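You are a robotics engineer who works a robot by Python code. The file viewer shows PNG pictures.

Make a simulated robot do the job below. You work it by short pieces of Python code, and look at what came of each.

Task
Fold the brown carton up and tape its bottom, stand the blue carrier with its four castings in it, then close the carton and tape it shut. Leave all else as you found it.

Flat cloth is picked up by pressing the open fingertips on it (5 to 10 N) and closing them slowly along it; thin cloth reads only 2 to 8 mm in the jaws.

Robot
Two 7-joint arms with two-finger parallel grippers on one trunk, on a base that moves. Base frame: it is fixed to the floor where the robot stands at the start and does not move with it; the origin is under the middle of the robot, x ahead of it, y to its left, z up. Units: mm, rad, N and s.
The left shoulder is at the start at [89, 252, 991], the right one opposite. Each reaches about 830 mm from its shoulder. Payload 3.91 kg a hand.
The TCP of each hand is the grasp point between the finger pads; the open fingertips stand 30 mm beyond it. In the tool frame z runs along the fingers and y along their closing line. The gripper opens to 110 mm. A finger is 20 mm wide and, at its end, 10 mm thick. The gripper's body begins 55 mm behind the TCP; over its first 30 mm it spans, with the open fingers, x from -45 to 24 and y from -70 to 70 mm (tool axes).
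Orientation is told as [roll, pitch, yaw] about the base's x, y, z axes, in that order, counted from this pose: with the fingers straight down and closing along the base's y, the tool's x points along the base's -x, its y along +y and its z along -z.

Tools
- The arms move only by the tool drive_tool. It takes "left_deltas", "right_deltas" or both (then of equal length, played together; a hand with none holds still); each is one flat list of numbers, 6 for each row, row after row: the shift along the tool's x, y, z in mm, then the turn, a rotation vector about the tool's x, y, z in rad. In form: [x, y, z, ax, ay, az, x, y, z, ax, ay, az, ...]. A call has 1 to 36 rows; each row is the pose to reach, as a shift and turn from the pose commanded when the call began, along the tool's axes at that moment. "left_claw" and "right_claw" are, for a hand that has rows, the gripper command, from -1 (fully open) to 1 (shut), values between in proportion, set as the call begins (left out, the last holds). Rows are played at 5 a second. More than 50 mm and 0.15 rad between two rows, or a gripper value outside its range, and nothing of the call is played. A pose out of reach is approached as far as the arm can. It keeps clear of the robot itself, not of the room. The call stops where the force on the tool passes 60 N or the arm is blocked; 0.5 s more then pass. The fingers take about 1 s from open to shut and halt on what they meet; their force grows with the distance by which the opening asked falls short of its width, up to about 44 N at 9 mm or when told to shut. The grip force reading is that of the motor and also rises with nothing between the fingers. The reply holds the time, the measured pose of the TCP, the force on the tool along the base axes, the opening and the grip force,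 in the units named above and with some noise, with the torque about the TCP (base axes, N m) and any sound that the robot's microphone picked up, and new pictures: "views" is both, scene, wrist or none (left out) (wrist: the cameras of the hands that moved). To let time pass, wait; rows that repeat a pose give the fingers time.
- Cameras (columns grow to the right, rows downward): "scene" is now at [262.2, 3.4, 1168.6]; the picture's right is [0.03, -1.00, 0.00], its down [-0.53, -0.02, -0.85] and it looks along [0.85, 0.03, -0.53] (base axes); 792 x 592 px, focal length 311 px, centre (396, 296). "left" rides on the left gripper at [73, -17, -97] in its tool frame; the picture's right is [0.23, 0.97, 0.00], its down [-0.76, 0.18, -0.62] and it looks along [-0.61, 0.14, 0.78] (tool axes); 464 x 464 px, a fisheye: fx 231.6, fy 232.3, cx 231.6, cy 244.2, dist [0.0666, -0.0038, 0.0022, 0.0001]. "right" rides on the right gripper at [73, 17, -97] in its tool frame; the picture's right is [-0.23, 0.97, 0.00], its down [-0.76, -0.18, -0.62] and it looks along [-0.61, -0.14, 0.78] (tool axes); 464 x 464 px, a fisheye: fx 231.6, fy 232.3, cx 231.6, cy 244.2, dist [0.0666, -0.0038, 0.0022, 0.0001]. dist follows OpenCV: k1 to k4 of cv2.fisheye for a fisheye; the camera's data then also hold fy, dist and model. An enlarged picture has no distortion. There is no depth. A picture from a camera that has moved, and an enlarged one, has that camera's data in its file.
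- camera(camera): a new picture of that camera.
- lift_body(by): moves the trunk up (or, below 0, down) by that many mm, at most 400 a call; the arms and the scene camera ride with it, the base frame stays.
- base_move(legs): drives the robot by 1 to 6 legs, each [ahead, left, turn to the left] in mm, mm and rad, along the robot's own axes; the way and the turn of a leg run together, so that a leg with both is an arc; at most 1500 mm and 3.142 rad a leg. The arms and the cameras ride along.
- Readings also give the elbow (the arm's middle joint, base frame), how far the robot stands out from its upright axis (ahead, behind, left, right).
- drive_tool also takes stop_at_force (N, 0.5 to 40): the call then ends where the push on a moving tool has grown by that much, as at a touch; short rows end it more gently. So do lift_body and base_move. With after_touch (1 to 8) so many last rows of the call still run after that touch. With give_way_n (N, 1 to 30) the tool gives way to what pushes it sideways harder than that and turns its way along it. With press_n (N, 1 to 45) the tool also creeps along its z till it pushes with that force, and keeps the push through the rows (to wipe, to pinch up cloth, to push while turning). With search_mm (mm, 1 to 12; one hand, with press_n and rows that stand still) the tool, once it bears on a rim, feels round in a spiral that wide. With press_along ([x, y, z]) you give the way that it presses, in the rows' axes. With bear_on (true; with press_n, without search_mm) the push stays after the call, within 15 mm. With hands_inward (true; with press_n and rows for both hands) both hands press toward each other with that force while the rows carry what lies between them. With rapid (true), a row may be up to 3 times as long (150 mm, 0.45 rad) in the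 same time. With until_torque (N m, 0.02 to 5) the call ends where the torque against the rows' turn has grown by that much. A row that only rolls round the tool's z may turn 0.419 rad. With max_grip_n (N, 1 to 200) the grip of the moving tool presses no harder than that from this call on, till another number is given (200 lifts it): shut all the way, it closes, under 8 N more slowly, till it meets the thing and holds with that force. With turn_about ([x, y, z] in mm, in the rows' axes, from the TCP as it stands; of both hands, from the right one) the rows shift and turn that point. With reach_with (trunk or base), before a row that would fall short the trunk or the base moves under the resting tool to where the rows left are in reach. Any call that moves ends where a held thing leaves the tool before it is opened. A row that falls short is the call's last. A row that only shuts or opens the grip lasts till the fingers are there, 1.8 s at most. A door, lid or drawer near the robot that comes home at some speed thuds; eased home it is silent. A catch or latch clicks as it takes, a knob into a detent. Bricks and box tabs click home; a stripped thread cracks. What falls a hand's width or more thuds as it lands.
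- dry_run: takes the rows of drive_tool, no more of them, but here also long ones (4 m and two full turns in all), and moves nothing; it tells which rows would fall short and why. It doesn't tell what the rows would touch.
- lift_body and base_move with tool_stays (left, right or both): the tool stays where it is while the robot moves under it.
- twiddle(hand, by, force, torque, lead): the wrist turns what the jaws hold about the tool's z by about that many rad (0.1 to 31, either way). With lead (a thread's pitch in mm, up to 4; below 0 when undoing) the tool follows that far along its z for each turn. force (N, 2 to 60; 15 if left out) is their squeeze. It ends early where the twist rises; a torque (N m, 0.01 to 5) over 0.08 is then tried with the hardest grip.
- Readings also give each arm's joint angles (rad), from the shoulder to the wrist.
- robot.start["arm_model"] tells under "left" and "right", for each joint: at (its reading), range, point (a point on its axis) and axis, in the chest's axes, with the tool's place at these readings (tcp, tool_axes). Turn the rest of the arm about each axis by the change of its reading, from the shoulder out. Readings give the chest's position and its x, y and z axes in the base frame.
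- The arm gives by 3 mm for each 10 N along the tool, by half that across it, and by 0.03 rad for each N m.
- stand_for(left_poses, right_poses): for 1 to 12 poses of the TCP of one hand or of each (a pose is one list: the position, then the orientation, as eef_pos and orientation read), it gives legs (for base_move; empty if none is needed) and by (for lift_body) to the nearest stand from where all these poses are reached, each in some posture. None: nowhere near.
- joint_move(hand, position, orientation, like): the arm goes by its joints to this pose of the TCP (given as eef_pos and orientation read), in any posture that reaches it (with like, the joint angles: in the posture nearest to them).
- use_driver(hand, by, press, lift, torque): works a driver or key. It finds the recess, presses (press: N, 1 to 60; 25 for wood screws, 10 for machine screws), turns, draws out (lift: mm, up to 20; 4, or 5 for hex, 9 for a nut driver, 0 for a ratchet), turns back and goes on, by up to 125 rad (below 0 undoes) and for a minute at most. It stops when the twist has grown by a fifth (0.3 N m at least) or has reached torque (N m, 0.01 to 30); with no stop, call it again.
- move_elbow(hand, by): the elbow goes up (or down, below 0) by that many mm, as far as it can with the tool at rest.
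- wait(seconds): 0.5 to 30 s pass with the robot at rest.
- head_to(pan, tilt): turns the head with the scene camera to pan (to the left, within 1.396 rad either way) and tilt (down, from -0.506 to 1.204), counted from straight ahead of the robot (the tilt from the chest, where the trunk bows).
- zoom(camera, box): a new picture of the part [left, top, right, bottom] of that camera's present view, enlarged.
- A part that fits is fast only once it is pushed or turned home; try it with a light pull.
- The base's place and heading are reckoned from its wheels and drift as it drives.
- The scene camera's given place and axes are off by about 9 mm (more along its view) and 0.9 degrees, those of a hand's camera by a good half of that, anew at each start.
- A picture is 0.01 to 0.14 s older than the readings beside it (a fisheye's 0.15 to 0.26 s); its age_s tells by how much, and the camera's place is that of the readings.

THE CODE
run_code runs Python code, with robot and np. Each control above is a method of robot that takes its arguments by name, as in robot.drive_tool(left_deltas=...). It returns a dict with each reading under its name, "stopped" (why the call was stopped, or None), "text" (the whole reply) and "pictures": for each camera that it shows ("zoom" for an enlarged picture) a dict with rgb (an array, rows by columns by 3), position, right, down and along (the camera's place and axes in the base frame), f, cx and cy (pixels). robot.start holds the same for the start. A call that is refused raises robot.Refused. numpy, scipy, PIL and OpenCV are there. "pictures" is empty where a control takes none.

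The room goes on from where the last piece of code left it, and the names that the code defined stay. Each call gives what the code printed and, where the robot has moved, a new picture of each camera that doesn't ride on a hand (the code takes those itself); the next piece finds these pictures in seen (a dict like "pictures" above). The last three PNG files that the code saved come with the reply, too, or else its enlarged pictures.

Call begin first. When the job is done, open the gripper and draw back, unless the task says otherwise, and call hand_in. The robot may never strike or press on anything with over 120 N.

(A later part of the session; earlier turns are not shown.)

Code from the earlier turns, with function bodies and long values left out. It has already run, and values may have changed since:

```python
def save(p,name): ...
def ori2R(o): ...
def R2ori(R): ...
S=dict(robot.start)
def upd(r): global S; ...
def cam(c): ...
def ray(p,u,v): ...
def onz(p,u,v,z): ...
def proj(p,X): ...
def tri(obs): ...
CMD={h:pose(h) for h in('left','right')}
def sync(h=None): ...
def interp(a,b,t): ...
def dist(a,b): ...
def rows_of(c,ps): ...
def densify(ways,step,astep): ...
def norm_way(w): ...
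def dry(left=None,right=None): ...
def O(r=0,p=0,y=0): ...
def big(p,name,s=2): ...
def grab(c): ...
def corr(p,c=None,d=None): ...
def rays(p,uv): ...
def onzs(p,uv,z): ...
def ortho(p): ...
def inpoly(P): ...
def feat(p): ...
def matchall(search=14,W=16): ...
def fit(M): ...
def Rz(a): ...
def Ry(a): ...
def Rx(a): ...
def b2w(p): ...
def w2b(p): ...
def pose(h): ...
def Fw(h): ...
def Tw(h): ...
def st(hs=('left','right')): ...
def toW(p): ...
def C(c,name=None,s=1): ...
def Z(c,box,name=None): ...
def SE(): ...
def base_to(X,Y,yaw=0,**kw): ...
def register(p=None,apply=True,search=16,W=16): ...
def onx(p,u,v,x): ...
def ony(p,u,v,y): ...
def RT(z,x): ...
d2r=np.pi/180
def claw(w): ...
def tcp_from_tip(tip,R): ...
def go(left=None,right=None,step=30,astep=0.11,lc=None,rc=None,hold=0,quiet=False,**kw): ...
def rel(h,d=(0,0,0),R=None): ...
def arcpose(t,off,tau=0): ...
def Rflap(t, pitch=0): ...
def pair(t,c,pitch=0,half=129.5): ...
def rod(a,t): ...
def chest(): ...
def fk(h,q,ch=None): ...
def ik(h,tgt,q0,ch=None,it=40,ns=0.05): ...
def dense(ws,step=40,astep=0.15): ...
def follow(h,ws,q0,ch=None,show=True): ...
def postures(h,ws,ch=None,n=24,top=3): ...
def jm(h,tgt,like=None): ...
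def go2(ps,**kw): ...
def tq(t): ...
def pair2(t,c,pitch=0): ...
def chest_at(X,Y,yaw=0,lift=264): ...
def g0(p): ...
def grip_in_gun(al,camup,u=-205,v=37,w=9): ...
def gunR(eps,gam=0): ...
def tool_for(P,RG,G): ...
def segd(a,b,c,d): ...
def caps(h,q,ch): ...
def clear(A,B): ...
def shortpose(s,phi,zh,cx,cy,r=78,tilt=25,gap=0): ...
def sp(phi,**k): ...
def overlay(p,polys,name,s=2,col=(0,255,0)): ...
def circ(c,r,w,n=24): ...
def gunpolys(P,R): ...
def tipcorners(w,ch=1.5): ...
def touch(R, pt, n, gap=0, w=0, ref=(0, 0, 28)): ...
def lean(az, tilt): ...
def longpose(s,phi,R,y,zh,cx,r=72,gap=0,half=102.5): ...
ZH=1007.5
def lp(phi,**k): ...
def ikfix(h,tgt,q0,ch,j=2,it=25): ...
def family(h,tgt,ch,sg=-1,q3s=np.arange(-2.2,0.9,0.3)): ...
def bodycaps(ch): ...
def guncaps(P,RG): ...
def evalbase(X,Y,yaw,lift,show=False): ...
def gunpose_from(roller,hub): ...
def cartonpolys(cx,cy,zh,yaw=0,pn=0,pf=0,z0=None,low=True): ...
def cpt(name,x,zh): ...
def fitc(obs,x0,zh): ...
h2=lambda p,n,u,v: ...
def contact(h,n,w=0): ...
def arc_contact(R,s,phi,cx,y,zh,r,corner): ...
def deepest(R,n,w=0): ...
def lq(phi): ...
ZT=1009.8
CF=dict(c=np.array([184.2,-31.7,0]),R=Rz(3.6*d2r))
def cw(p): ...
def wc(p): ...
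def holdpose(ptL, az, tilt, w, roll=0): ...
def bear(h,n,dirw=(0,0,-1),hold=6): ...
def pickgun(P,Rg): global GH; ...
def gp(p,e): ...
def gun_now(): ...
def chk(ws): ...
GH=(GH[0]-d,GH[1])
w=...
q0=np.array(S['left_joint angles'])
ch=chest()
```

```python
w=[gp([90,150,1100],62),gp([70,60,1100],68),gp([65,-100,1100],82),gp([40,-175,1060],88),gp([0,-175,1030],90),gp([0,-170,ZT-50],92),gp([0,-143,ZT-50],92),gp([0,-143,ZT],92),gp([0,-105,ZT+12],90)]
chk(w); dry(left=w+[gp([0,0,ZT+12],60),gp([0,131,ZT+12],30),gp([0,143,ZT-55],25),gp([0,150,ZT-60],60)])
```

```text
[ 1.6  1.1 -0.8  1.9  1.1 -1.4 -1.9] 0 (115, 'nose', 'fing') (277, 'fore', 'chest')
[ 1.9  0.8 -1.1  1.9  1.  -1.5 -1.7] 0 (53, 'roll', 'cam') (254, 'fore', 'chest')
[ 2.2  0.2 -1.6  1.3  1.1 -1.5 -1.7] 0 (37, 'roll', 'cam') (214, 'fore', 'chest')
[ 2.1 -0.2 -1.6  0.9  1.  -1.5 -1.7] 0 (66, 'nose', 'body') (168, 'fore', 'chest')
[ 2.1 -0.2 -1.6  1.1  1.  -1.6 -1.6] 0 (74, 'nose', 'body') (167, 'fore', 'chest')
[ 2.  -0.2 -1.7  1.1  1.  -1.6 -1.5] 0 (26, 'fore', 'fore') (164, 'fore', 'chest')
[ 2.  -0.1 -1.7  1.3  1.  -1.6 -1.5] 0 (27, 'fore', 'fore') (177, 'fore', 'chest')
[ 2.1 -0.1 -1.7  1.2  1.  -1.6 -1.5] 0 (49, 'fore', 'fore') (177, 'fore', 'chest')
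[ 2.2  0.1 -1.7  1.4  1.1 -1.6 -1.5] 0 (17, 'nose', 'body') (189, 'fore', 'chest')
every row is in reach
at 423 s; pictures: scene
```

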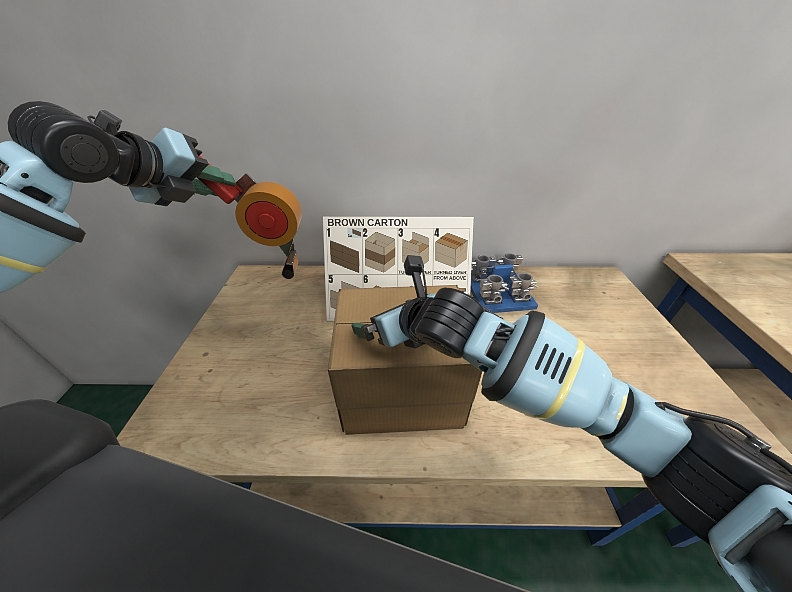

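```python
go(left=w[:5],step=18,astep=0.06); st(['right'])
go(left=gp([0,-168,ZT-55],92),step=10); st(['right'])
upd(robot.head_to(pan=0.1,tilt=0.7))
P,RG=gun_now(); print(wc(P))
pr=C('right'); overlay(pr,gunpolys(P,RG)+cartonpolys(*CF['c'][:2],ZH,3.6*d2r,90,90),'b.png'); C('left','a.png',2)
```

```text
left p [ 189.3 -243.  1240.4] o [0.0, 0.87, -3.08] F [-1.   0.1 -4.1] T [0.05, 0.0, 0.0] w 21.8 g 44.5 elb [   2.   40. 1262.] q [ 1.9 -0.2 -1.2  1.1  0.5 -1.8 -1.8]
right p [ 168.   -11.2 1034.5] o [0.0, 0.94, -2.56] F [ 0.6  0.6 13.4] T [0.22, -0.14, -0.01] w 109.9 g 0.1 elb [-123. -350. 1090.] q [ 1.3  0.1 -1.3  1.6  0.6 -1.  -2.5]
left p [ 187.3 -242.6 1159.9] o [-0.06, 0.87, -3.12] F [ 0.4  0.  -5.4] T [0.06, 0.04, 0.01] w 21.8 g 44.6 elb [   9.   44. 1218.] q [ 1.7 -0.2 -1.3  1.1  0.5 -1.8 -1.7]
right p [ 168.   -11.2 1034.5] o [0.0, 0.94, -2.56] F [-0.3 -1.1 13.5] T [0.21, -0.13, -0.04] w 109.9 g 0.0 elb [-123. -350. 1090.] q [ 1.3  0.1 -1.3  1.6  0.6 -1.  -2.5]
[  -2.4 -166.2  955.1]
at 435 s; pictures: scene, b.png, a.png
```

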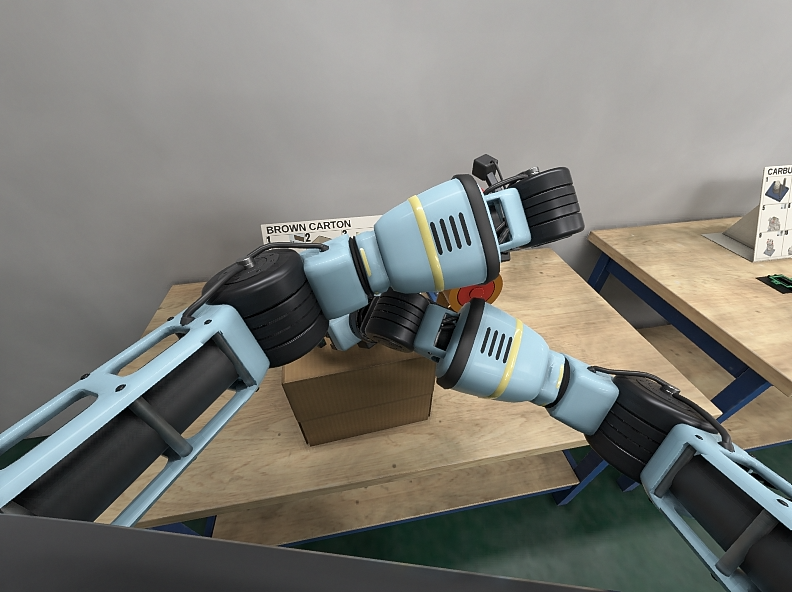

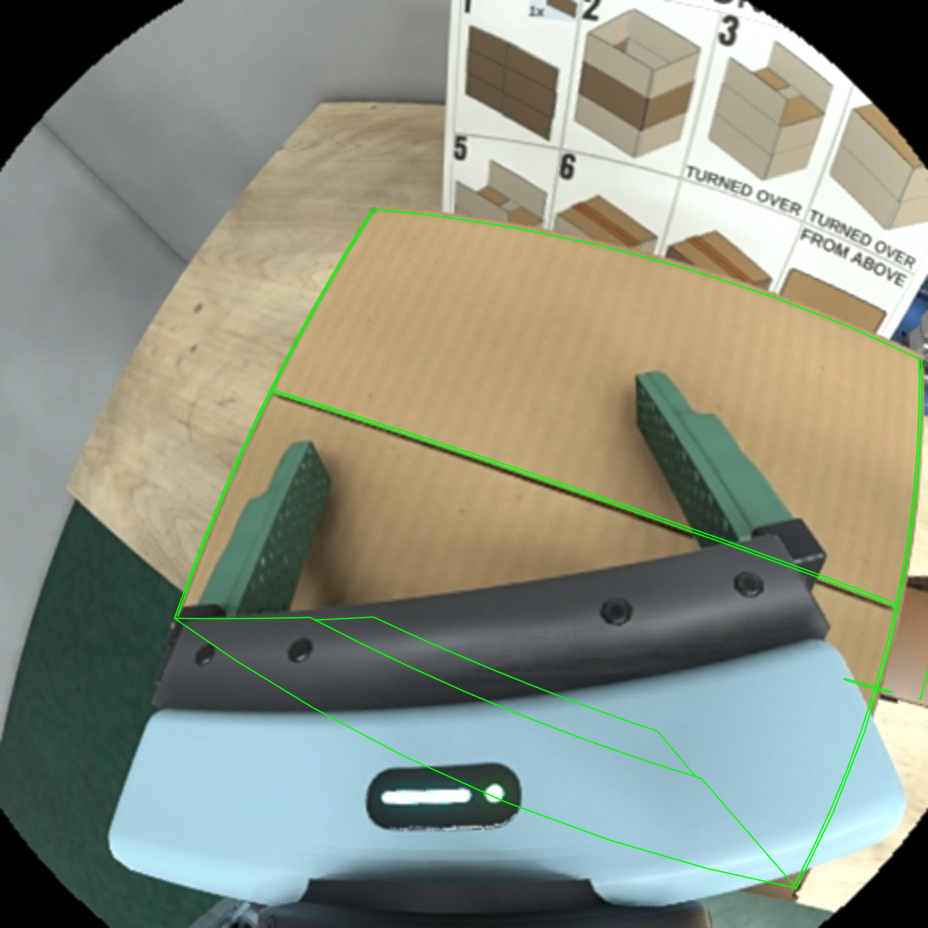

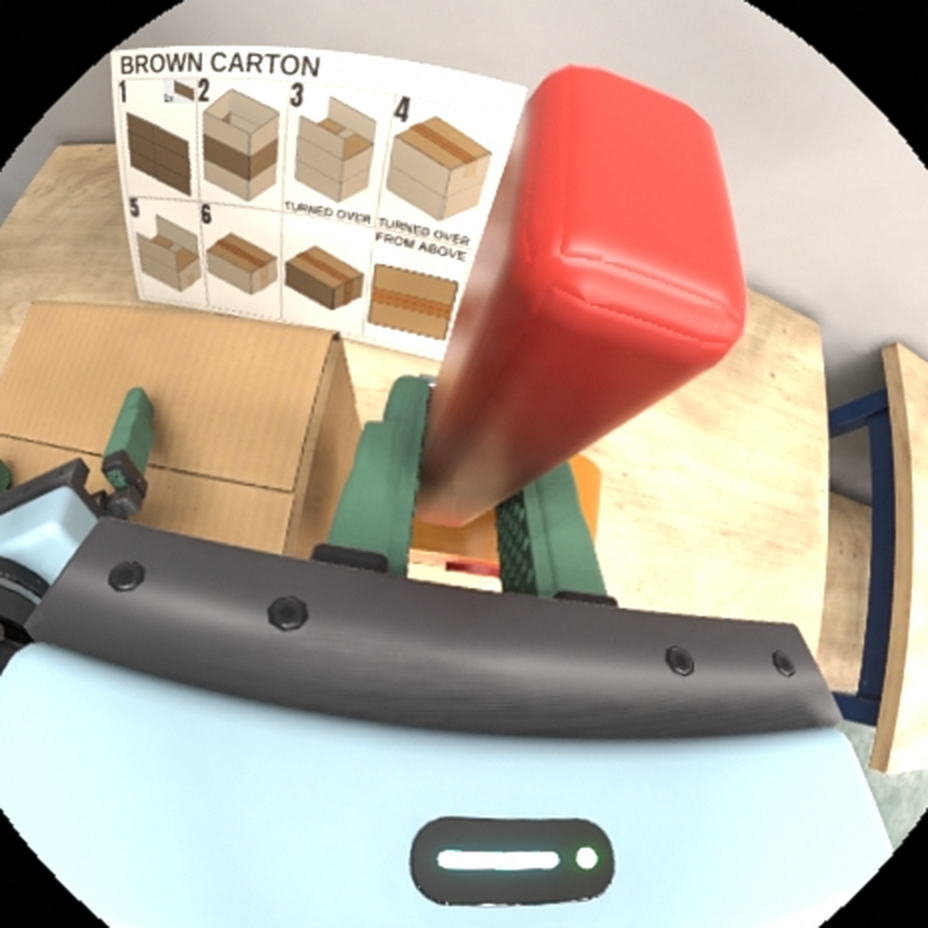

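```python
upd(robot.wait(seconds=1.0)); F0=Fw('left'); print(F0); F0=np.array([0,0,-4.15])
def gs(tag=''):
    P,RG=gun_now(); Rl=CF['R'].T@RG; e=np.degrees(np.arctan2(-Rl[2,0],-Rl[1,0]))
    print(tag,'roller',wc(P)-[0,0,ZT],'eps %.1f'%e,'F',CF['R'].T@(Fw('left')-F0),'T',np.round(CF['R'].T@Tw('left'),2).tolist(),'w',S['left_width'],'| R',CF['R'].T@Fw('right'),pose('right')[0])
def gg(pts,**kw):
    kw.setdefault('step',4); kw.setdefault('astep',0.03); kw.setdefault('hold',2)
    r=go(left=[gp([x,y,ZT+z],e) for x,y,z,e in pts],quiet=True,**kw); gs(); return r
for y in (-150,-146,-143,-140,-137,-134):
    gg([(0,y,-55,92)])
    if (CF['R'].T@(Fw('left')-F0))[1]<-4.5: break
```

```text
[-0.4  0.3 -5.1]
 roller [  -3.4 -148.8  -53.4] eps 92.2 F [ 0.7  0.1 -0.5] T [0.06, 0.03, 0.01] w 21.8 | R [-0.4 -0.6 13.3] [ 168.1  -11.1 1034.5]
 roller [  -2.6 -146.4  -52.5] eps 92.0 F [ 0.1 -0.5  0.5] T [-0.02, 0.03, 0.0] w 21.8 | R [ 0.3 -0.1 14. ] [ 168.   -11.2 1034.5]
 roller [  -3.8 -147.3  -54.1] eps 91.1 F [ 0.3 -3.3  0.7] T [-0.46, 0.01, 0.0] w 21.8 | R [-0.1 -0.8 13.6] [ 168.5  -10.9 1033.7]
 roller [  -3.2 -145.4  -54. ] eps 90.7 F [-0.  -3.9  0.4] T [-0.63, 0.02, 0.01] w 21.8 | R [ 0.2  0.6 13.6] [ 168.5  -11.  1033.7]
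  >> ['heard: rip']
 roller [  -2.8 -145.2  -53.1] eps 90.1 F [-0.1 -5.   0.7] T [-0.93, -0.0, 0.01] w 21.8 | R [-0.   0.2 13. ] [ 168.5  -11.2 1033.7]
at 443 s; pictures: scene
```

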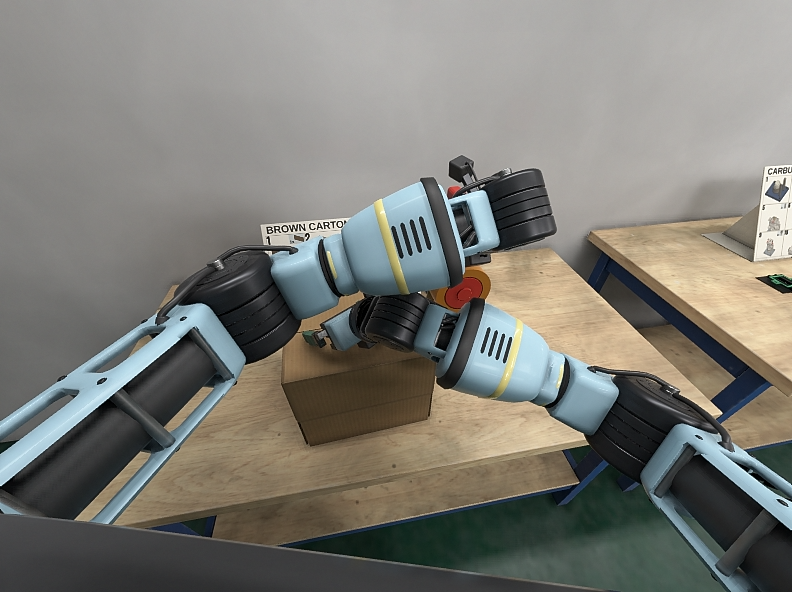

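```python
print(CMD['left'][0]-pose('left')[0])
Z('right',[400,250,464,380],'a.png')
gg([(1,-137,-40,92)]); gg([(1.5,-137,-25,92)])
Z('right',[400,250,464,380],'b.png'); C('left','c.png',2)
```

```text
[ 2.4  1.7 -3.2]
  >> ['heard: rip']
 roller [  -1.  -145.2  -39.1] eps 90.3 F [-0.8 -4.6 -0.1] T [-0.95, 0.02, 0.02] w 21.8 | R [-0.5  0.3 14. ] [ 168.5  -11.2 1033.7]
 roller [  -1.4 -145.4  -25.6] eps 90.3 F [-0.2 -5.1 -0.3] T [-0.91, 0.04, 0.02] w 21.8 | R [ 0.5 -0.8 14.3] [ 168.6  -11.1 1033.7]
at 447 s; pictures: scene, a.png, b.png, c.png
```

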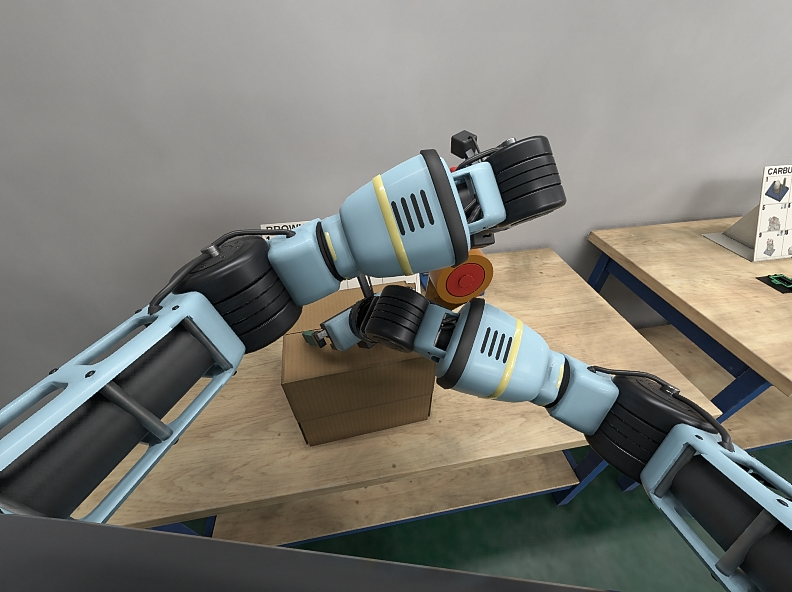

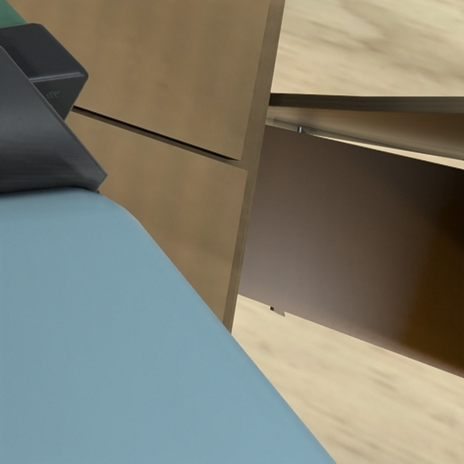

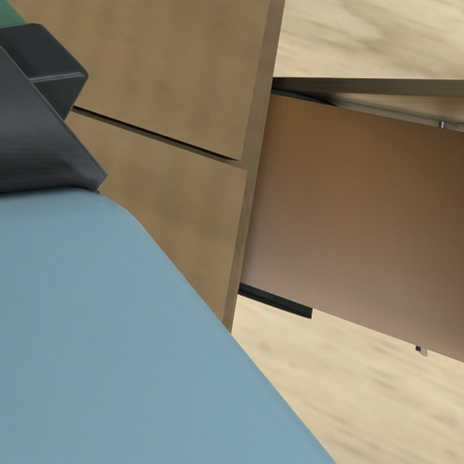

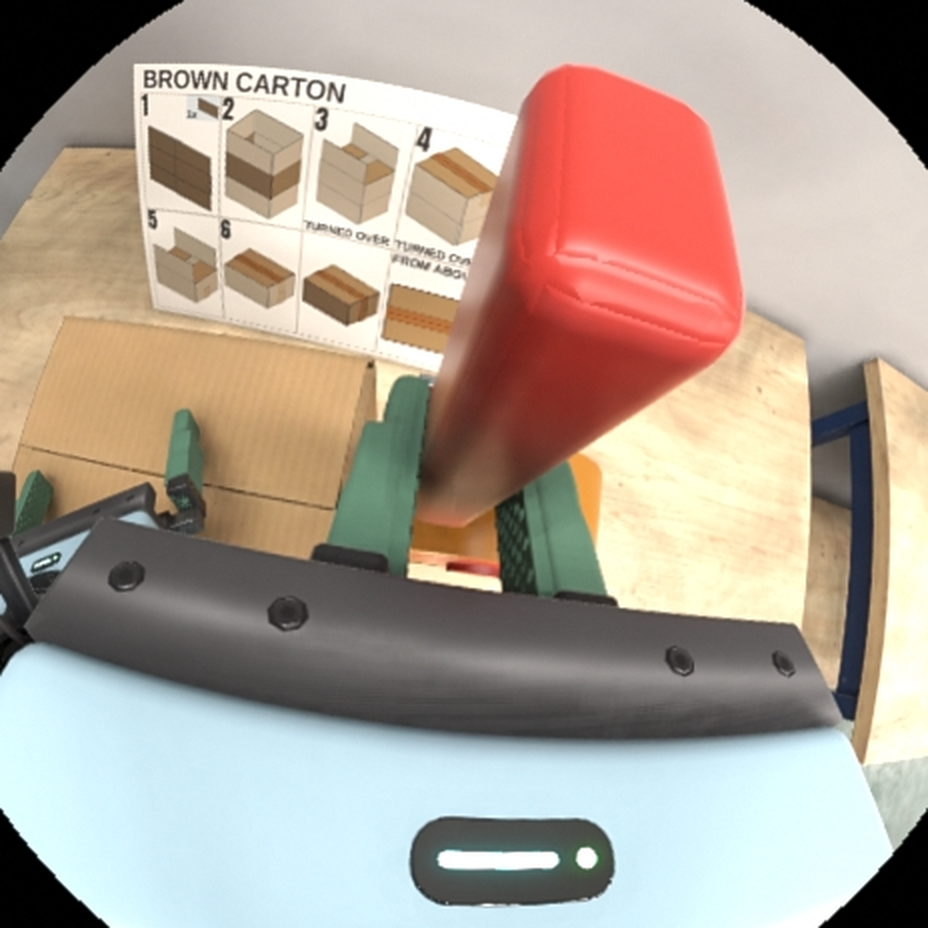

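```python
gg([(1,-137,-4,92)],step=3)
gg([(1,-136.2,3,91.5),(1,-134.5,7.5,91)],step=1.5)
gg([(1,-131,9.5,90),(1,-125,10.3,89)],step=1.5)
Z('right',[400,250,464,380],'a.png')
gg([(1,-115,10.3,88)],step=2)
gg([(1,-105,10.3,88)],step=2)
C('right','b.png',2); C('left','c.png',2)
```

```text
>> ['heard: rip, rip']
 roller [  -1.4 -142.    -1.4] eps 90.6 F [ 0.5 -4.4  2.9] T [-0.68, 0.04, -0.01] w 21.8 | R [-0.6 -0.4 13.9] [ 168.5  -11.1 1033.6]
 roller [  -1.8 -132.9   10.6] eps 91.4 F [-0.2  0.6  0.8] T [0.08, 0.01, -0.02] w 21.8 | R [-0.3  1.  13.6] [ 168.6  -10.6 1033.7]
 roller [  -1.5 -123.    11.9] eps 89.2 F [-0.4  0.6 -0.9] T [0.08, 0.02, -0.01] w 21.8 | R [-0.3 -0.1 12.7] [ 168.5  -10.7 1033.7]
 roller [  -1.  -113.8   13. ] eps 88.4 F [0.4 0.2 0.4] T [0.09, -0.0, -0.02] w 21.8 | R [ 0.4 -0.3 12.4] [ 168.5  -10.7 1033.7]
 roller [  -0.4 -103.7   13. ] eps 88.3 F [ 0.2  0.3 -0.3] T [0.09, 0.02, 0.01] w 21.8 | R [ 0.4  0.6 13.4] [ 168.5  -10.7 1033.7]
at 460 s; pictures: scene, a.png, b.png, c.png
```

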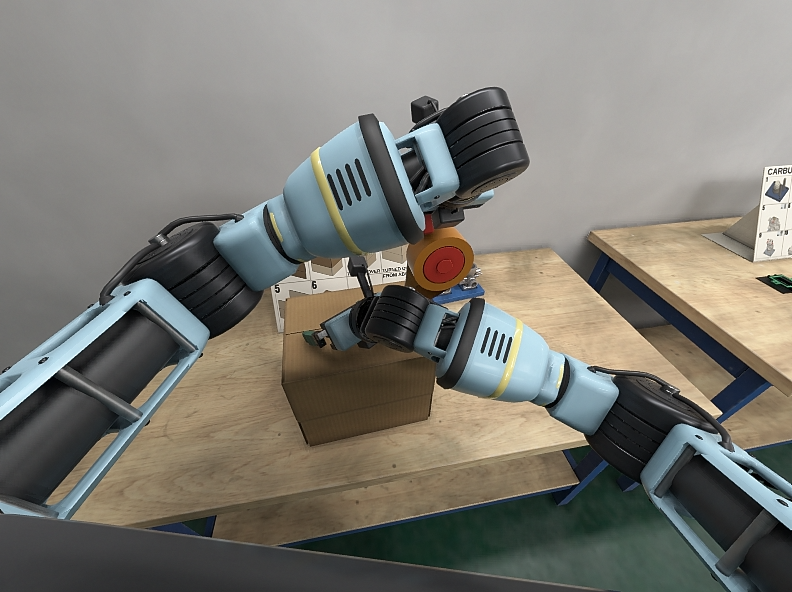

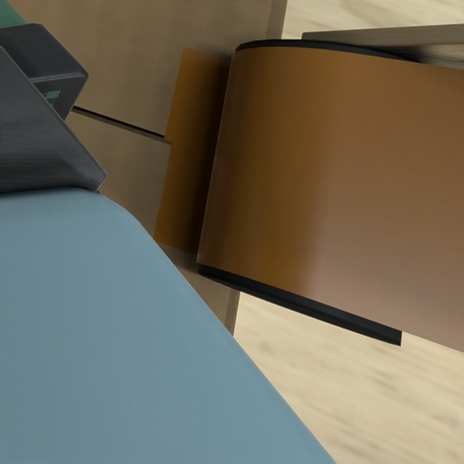

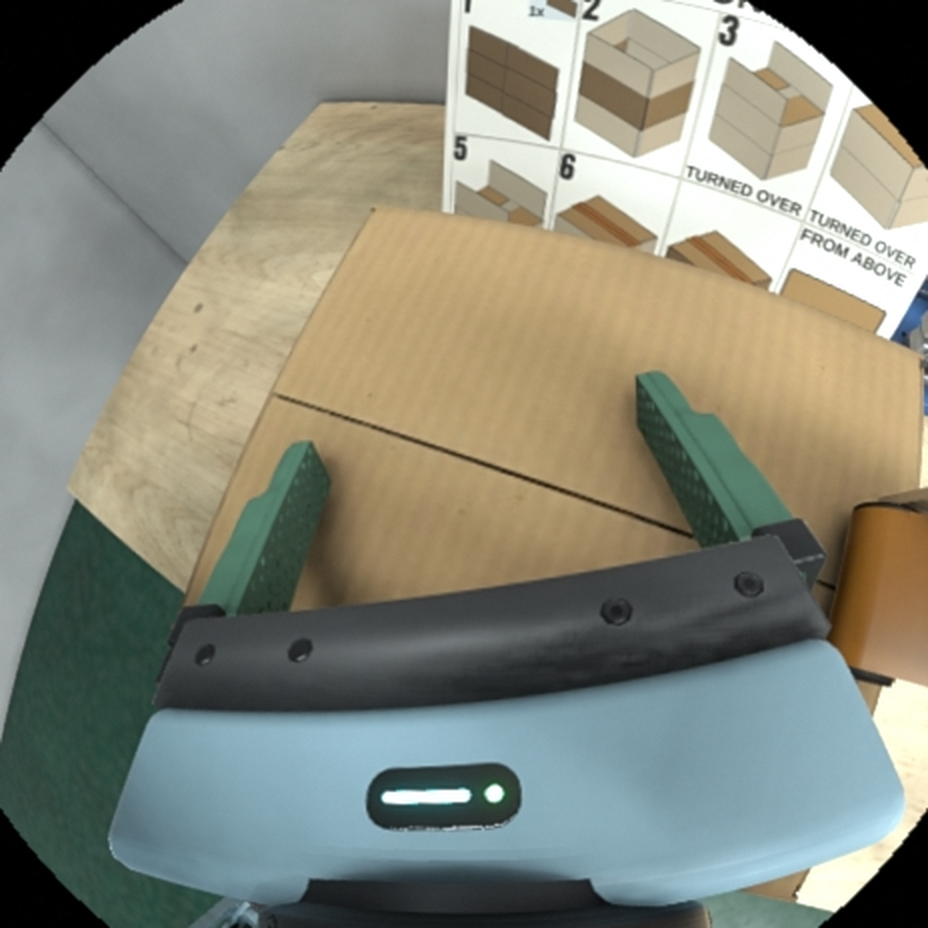

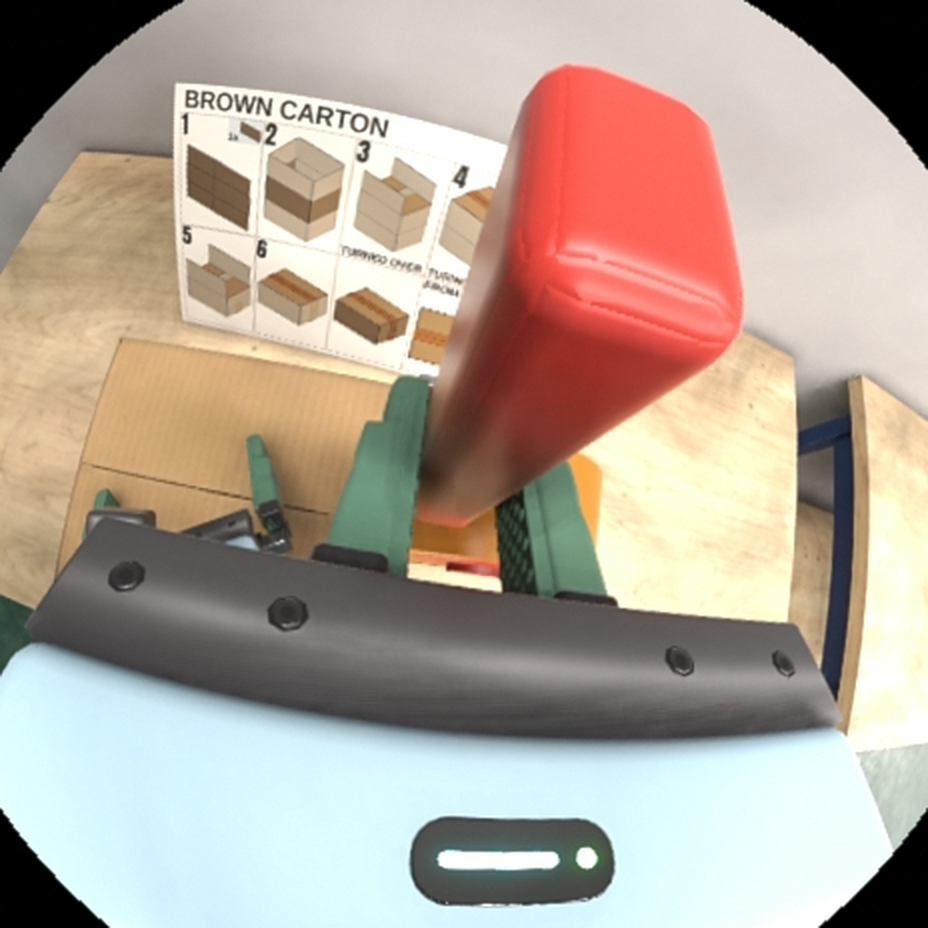

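```python
sync('left')
def gpress(pts,n,dirc=(0,0,-1),**kw):
    d=CMD['left'][1].T@CF['R']@np.array(dirc,float)
    return gg(pts,press_n=n,press_along=[float(x) for x in d],**kw)
gg([(0,-116,13.5,88)],step=3)
gpress([(0,-116,13.5,88)],7,hold=10)
P,_=gun_now(); c=wc(P)-[0,0,ZT]
gpress([(0,-100,c[2],88)],7,step=2)
Z('right',[380,230,464,380],'a.png')
```

```text
roller [  -1.9 -115.4   12.7] eps 87.9 F [-0.4  1.1 -0.1] T [0.13, 0.03, 0.0] w 21.8 | R [ 0.1  0.2 13.4] [ 168.5  -10.7 1033.7]
  off left 5.2 0.007
 roller [  -0.2 -115.7    8.6] eps 88.0 F [0.5 0.2 6.5] T [0.22, -0.1, -0.06] w 21.8 | R [-0.3 -0.2 14.1] [ 168.1  -10.6 1033.7]
  >> ['heard: rip']
 roller [  -0.8 -100.2    7.8] eps 87.5 F [ 0.3 -0.4  7.8] T [0.12, -0.12, -0.01] w 21.8 | R [-0.4  0.8 13.4] [ 168.2  -10.6 1033.7]
at 467 s; pictures: scene, a.png
```

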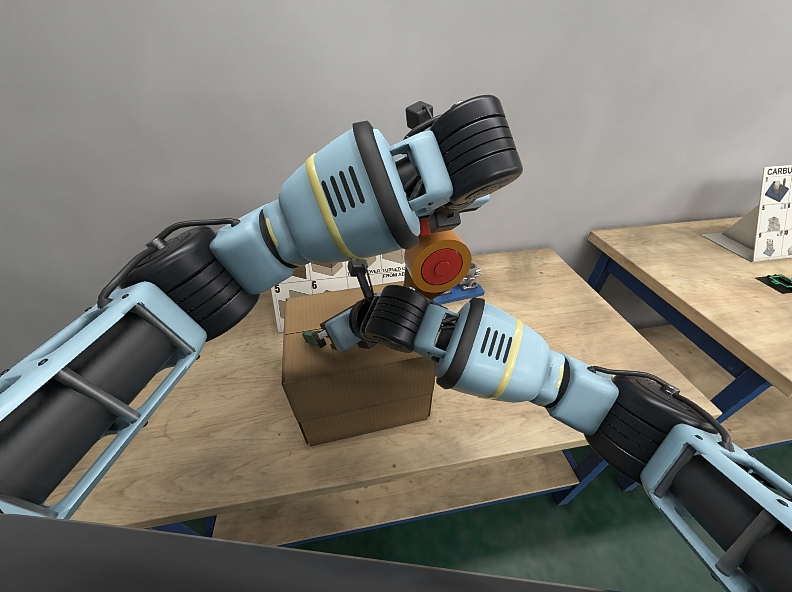

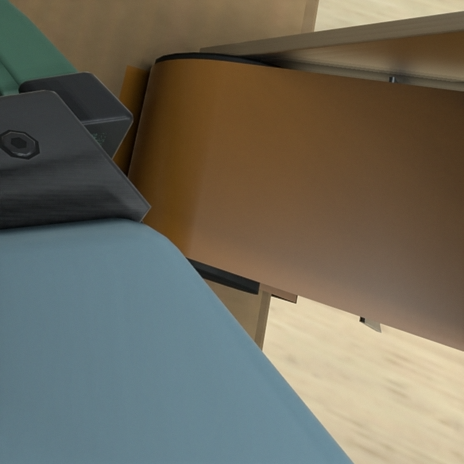

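```python
bear('left',8,hold=3); gs()
def chkR(ws):
    ps,idx=dense([CMD['right']]+norm_way(ws),step=15); q=np.array(S['right_joint angles']); ch=chest(); P,RG=gun_now(); LC={**caps('left',S['left_joint angles'],ch),**guncaps(P,RG)}; worst=(999,)
    for i,t in enumerate(ps):
        q,d,a,pts=ik('right',t,q,ch,it=15); worst=min(worst,clear(caps('right',q,ch),LC))
        if i in idx[1:]: print(q,round(d),worst); worst=(999,)
sync('right')
pinp=lambda dz:holdpose(cw([-92,50,ZT+dz]),3.6,52,110,0)
wr=[rel('right',[0,2,8]),rel('right',[-30,10,12]),pinp(12),pinp(1)]
chkR(wr); dry(right=wr)
```

```text
left p [ 183.  -159.1 1225.7] o [0.07, 0.87, -3.02] F [ 0.4 -1.7  2.5] T [0.15, -0.12, -0.02] w 21.8 g 43.8 elb [  41.  121. 1231.] q [ 1.8  0.1 -1.2  1.5  0.6 -1.9 -1.7]
 roller [ -0.9 -99.6   7.9] eps 87.5 F [ 0.3 -1.7  6.7] T [0.14, -0.13, -0.02] w 21.8 | R [-0.  -0.5 13.8] [ 168.1  -10.6 1033.7]
[ 1.6  0.1 -1.5  1.6  0.7 -0.9 -2.3] 0 (12, 'body', 'nose')
[ 1.7  0.1 -1.7  1.7  0.6 -0.9 -2.1] 0 (24, 'body', 'nose')
[ 1.6  0.1 -1.7  2.   0.5 -1.5 -1.6] 0 (23, 'cam', 'fore')
[ 1.6  0.1 -1.7  1.9  0.5 -1.5 -1.6] 0 (34, 'cam', 'fore')
every row is in reach
at 469 s; pictures: scene
```

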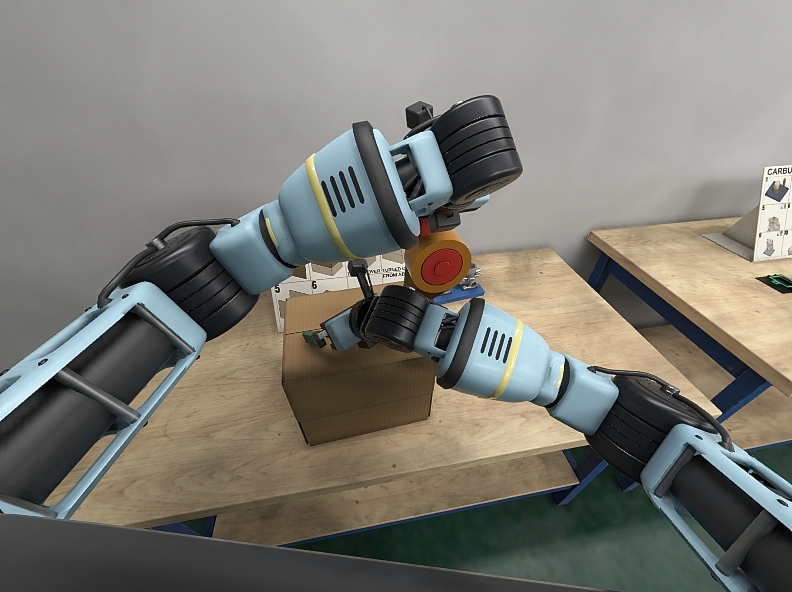

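```python
pinp=lambda dz:holdpose(cw([-92,50,ZT+dz]),3.6,60,110,0)
go(right=wr[0],step=2,hold=1,quiet=True); gs()
C('right','a.png',2)
go(right=[wr[1],pinp(12)],step=6,astep=0.04,quiet=True); gs()
go(right=pinp(1),step=3,hold=1,quiet=True); gs()
bear('right',12); gs()
C('right','b.png',2)
```

```text
off right 5.2 0.016
 roller [  0.2 -99.1   7.9] eps 87.7 F [-0.1 -0.7  7.7] T [0.13, -0.02, 0.03] w 21.8 | R [0.8 0.5 0.7] [ 170.4   -8.5 1037.1]
 roller [ -0.3 -98.6   7.9] eps 87.8 F [-1.1 -0.7  8.8] T [0.21, -0.03, 0.03] w 21.8 | R [0.  0.5 0. ] [  69.2  -48.5 1045.4]
 roller [ -0.3 -98.6   7.9] eps 87.8 F [-0.6 -0.   8.3] T [0.15, -0.04, -0.01] w 21.8 | R [-0.5  0.2  1.6] [  70.3  -49.6 1031.8]
right p [  69.8  -49.7 1031.3] o [0.0, 1.06, -3.08] F [-0.2 -0.9 10. ] T [0.14, -0.22, 0.04] w 109.9 g 0.0 elb [-159. -347. 1038.] q [ 1.1  0.1 -1.4  2.  -0.  -1.6 -2. ]
 roller [ -0.5 -98.8   7.8] eps 87.9 F [ 0.9 -1.1  8.2] T [0.23, -0.11, -0.04] w 21.8 | R [-0.2 -0.9 10. ] [  69.8  -49.7 1031.3]
at 480 s; pictures: scene, a.png, b.png
```

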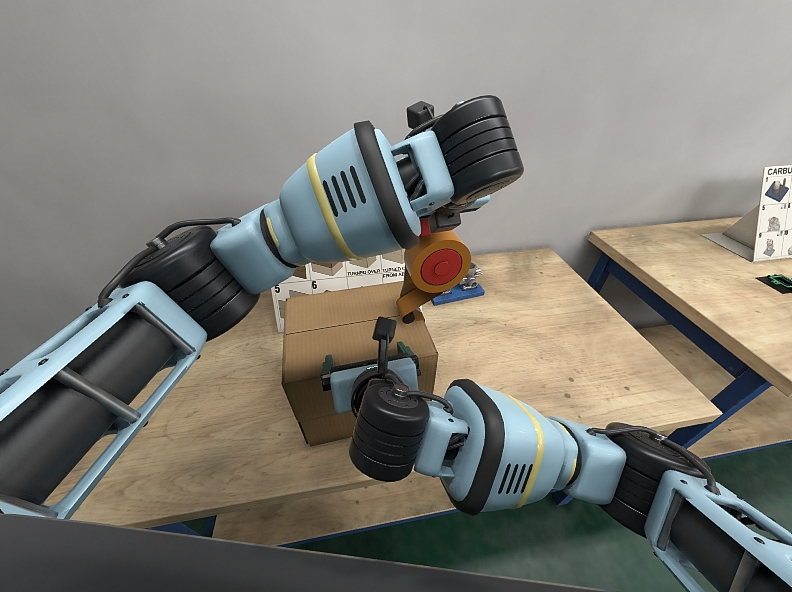

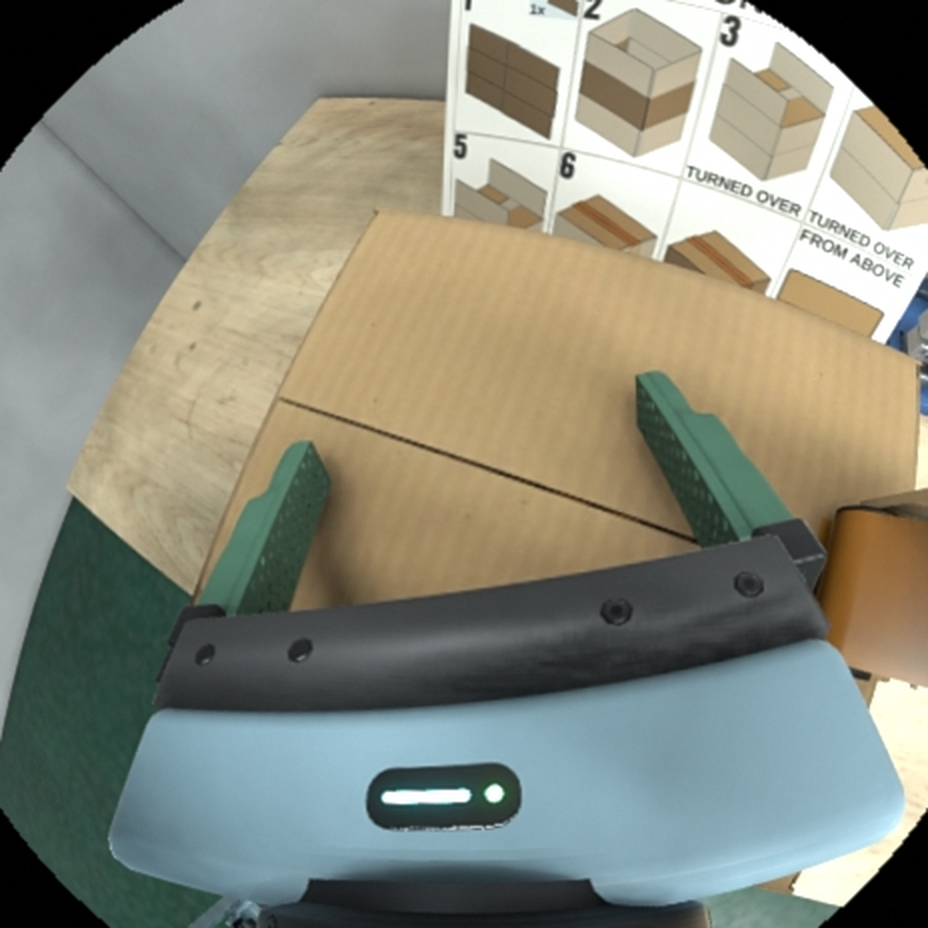

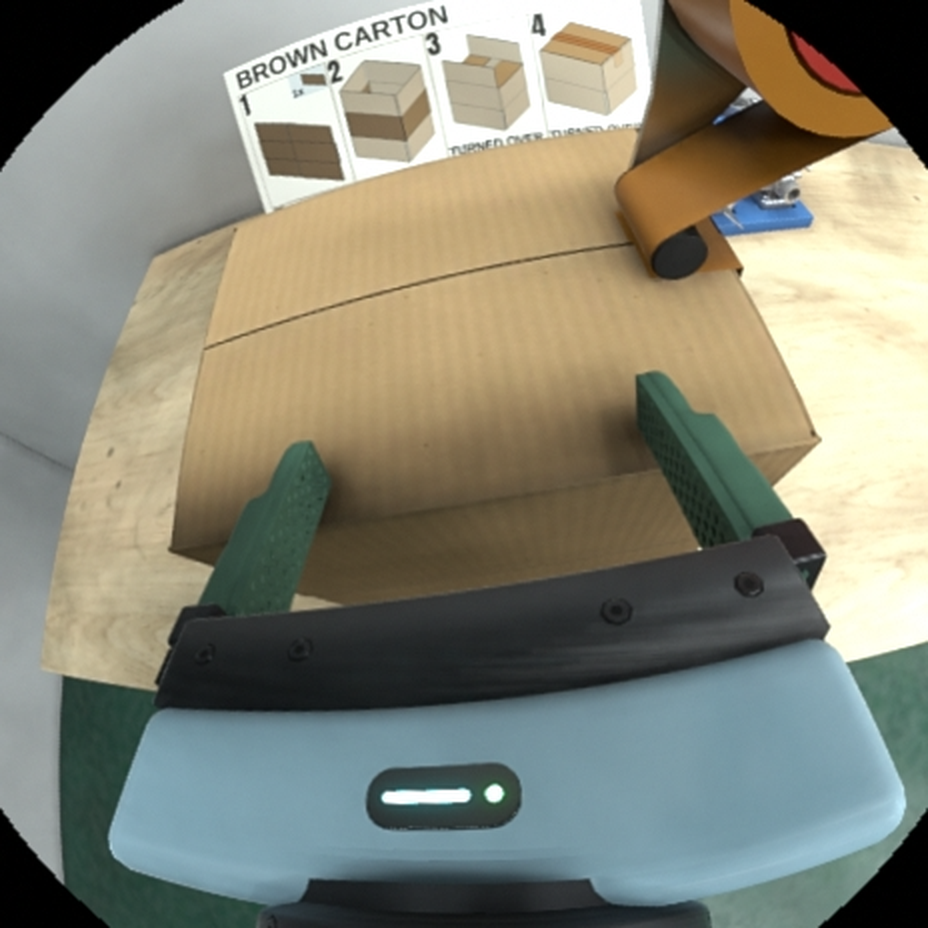

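```python
chk([gp([0,y,ZT+8],e) for y,e in ((-50,80),(0,68),(60,52),(115,35))])
def zc(): return wc(gun_now()[0])[2]-ZT
sync('left')
gpress([(-0.5,-50,zc(),80)],7,step=4,hold=1)
gpress([(-0.5,5,zc(),67)],7,step=4,hold=1)
C('right','b.png',2)
```

```text
[ 2.1  0.4 -1.5  1.8  1.  -1.7 -1.4] 0 (46, 'nose', 'fing') (199, 'fore', 'chest')
[ 2.1  0.8 -1.5  2.1  0.9 -1.5 -1.3] 0 (39, 'nose', 'fing') (192, 'fore', 'chest')
[ 1.9  1.3 -1.4  2.4  0.9 -1.1 -1.3] 0 (44, 'nose', 'fing') (190, 'fore', 'chest')
[ 1.6  1.7 -1.4  2.3  0.8 -0.5 -1.2] 0 (75, 'nose', 'fing') (207, 'fore', 'chest')
  >> ['heard: rip, rip']
 roller [ -0.  -50.5   8.5] eps 79.8 F [-1.  -1.2  7.2] T [-0.06, -0.05, -0.02] w 21.8 | R [ 0.1 -0.7 11. ] [  69.9  -49.2 1031.3]
  >> ['heard: rip, rip, rip']
  off left 3.4 0.009
 roller [-1.6  0.7  7.2] eps 66.6 F [ 0.7 -0.2  7.8] T [-0.23, -0.06, 0.01] w 21.8 | R [ 0.2  0.4 13.1] [  72.8  -49.4 1031.2]
at 491 s; pictures: scene, b.png
```

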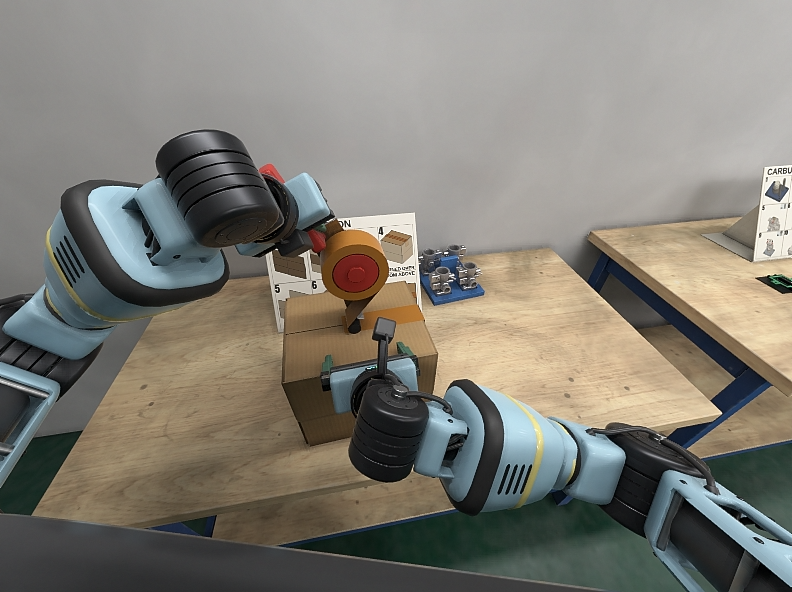

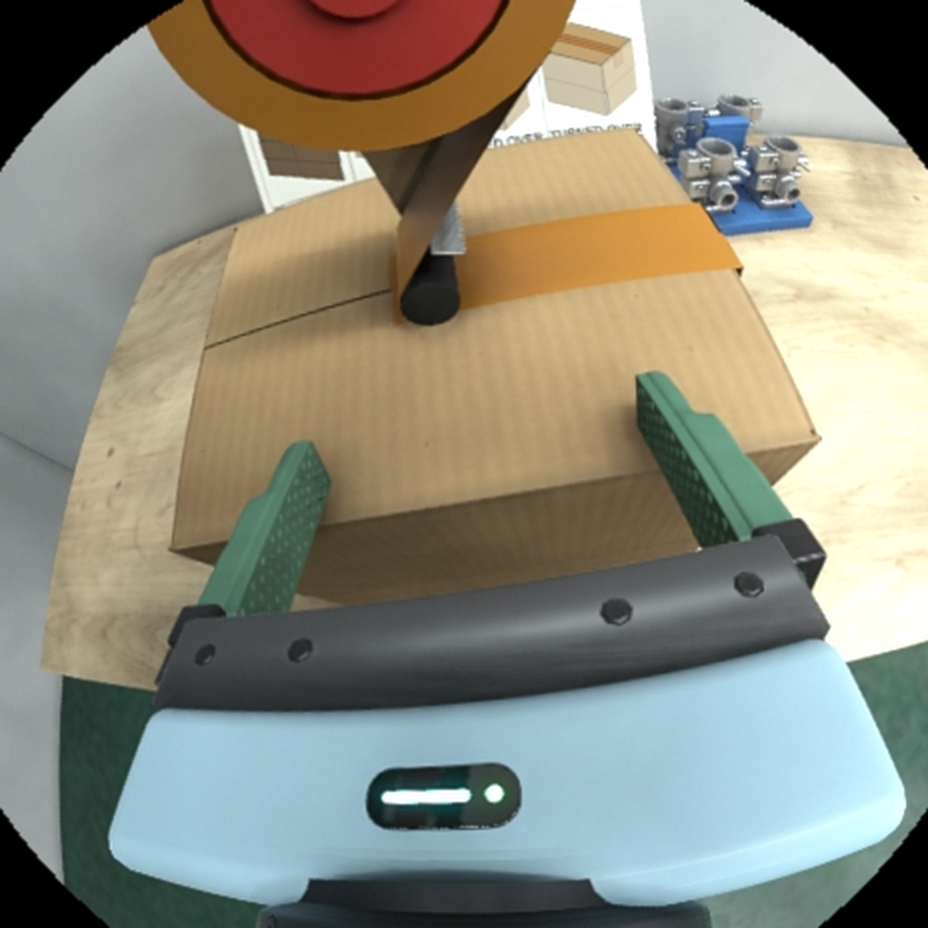

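```python
dry(left=[gp([0,60,ZT+8],52),gp([0,120,ZT+8],35),gp([0,140,ZT],30),gp([0,140,ZT-55],25),gp([0,145,ZT-60],45),gp([0,160,ZT-60],65)])
gpress([(-0.5,60,zc(),52)],7,step=4,hold=1)
gpress([(-0.5,118,zc(),36)],6,step=4,hold=1); st(['left'])
upd(robot.head_to(pan=0.35,tilt=0.7))
C('right','b.png',2)
```

```text
every row is in reach
  >> ['heard: rip, rip']
 roller [ 0.2 59.   5.2] eps 51.6 F [-0.4  0.4  7.2] T [-0.52, -0.02, -0.02] w 21.8 | R [ 0.2 -0.1 13. ] [  72.9  -49.6 1031.1]
  >> ['heard: rip, rip, rip']
 roller [ -1.1 117.8   6. ] eps 36.0 F [ 0.  -1.   5.5] T [-0.5, -0.02, -0.05] w 21.8 | R [ 0.8 -0.  13.7] [  72.9  -49.5 1031.1]
left p [ 158.1  230.7 1166.7] o [1.13, 0.47, -2.31] F [ 0.1 -1.   1.4] T [-0.5, -0.05, -0.05] w 21.8 g 43.6 elb [-206.  534. 1298.] q [ 0.8  1.8 -0.7  2.3  0.6 -0.4 -0.9]
at 505 s; pictures: scene, b.png
```

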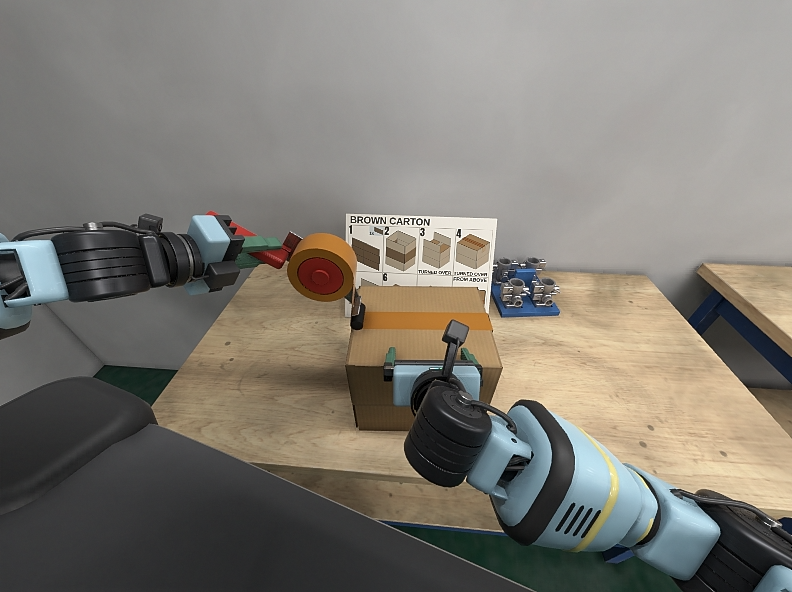

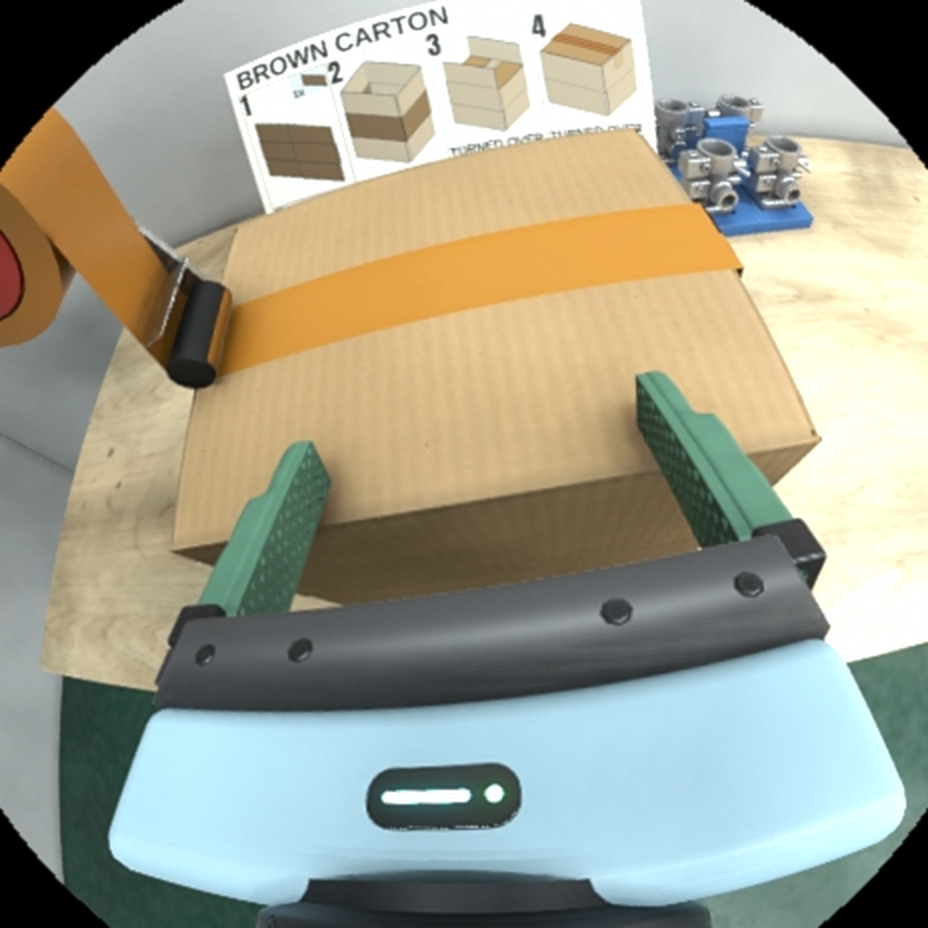

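```python
def cur():
    P,RG=gun_now(); Rl=CF['R'].T@RG; c=wc(P)-[0,0,ZT]; return c[1],c[2],np.degrees(np.arctan2(-Rl[2,0],-Rl[1,0]))
def gstep(dy,dz,e,n,ang,x=-0.5,**kw):
    y,z,_=cur(); return gpress([(x,y+dy,z+dz,e)],n,(0,-np.sin(ang*d2r),-np.cos(ang*d2r)),**kw)
gstep(7,0,32,5,0,step=2)
gstep(6,-2,30,5,25,step=2)
gstep(4,-4,28,5,50,step=2)
gstep(1.5,-5,26,5,75,step=2)
gstep(0,-8,25,5,90,step=2)
sc=C('scene'); uv=proj(sc,gun_now()[0])[0]; Z('scene',[uv[0]-70,uv[1]-60,uv[0]+70,uv[1]+45],'a.png')
```

```text
roller [  0.6 124.8   6.8] eps 31.6 F [-0.9  0.2  6.4] T [-0.67, -0.08, -0.04] w 21.8 | R [ 0.1  0.3 13.1] [  72.2  -49.  1032.6]
 roller [ -0.4 136.4   0.6] eps 31.3 F [1.3 5.6 8.6] T [-0.23, -0.08, 0.06] w 21.8 | R [ 0.2  1.2 12.4] [  70.   -49.3 1032. ]
  >> ['heard: rip']
  off left 5.8 0.029
 roller [ -0.6 143.2 -13.7] eps 29.6 F [0.3 2.3 0.4] T [0.78, 0.01, 0.07] w 21.8 | R [ 0.9  0.3 12.4] [  71.7  -49.3 1032.9]
  off left 8.0 0.01
 roller [  0.7 139.  -24.2] eps 26.5 F [-0.   4.6 -0.2] T [0.9, 0.02, 0.0] w 21.8 | R [-0.2  0.1 11.3] [  71.7  -49.1 1032.9]
  >> ['heard: rip']
  off left 3.1 0.008
 roller [ -2.8 135.8 -31. ] eps 24.8 F [0.5 4.2 0.1] T [0.82, 0.0, 0.0] w 21.8 | R [ 0.  -0.2 12.2] [  71.7  -49.  1032.9]
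at 520 s; pictures: scene, a.png
```

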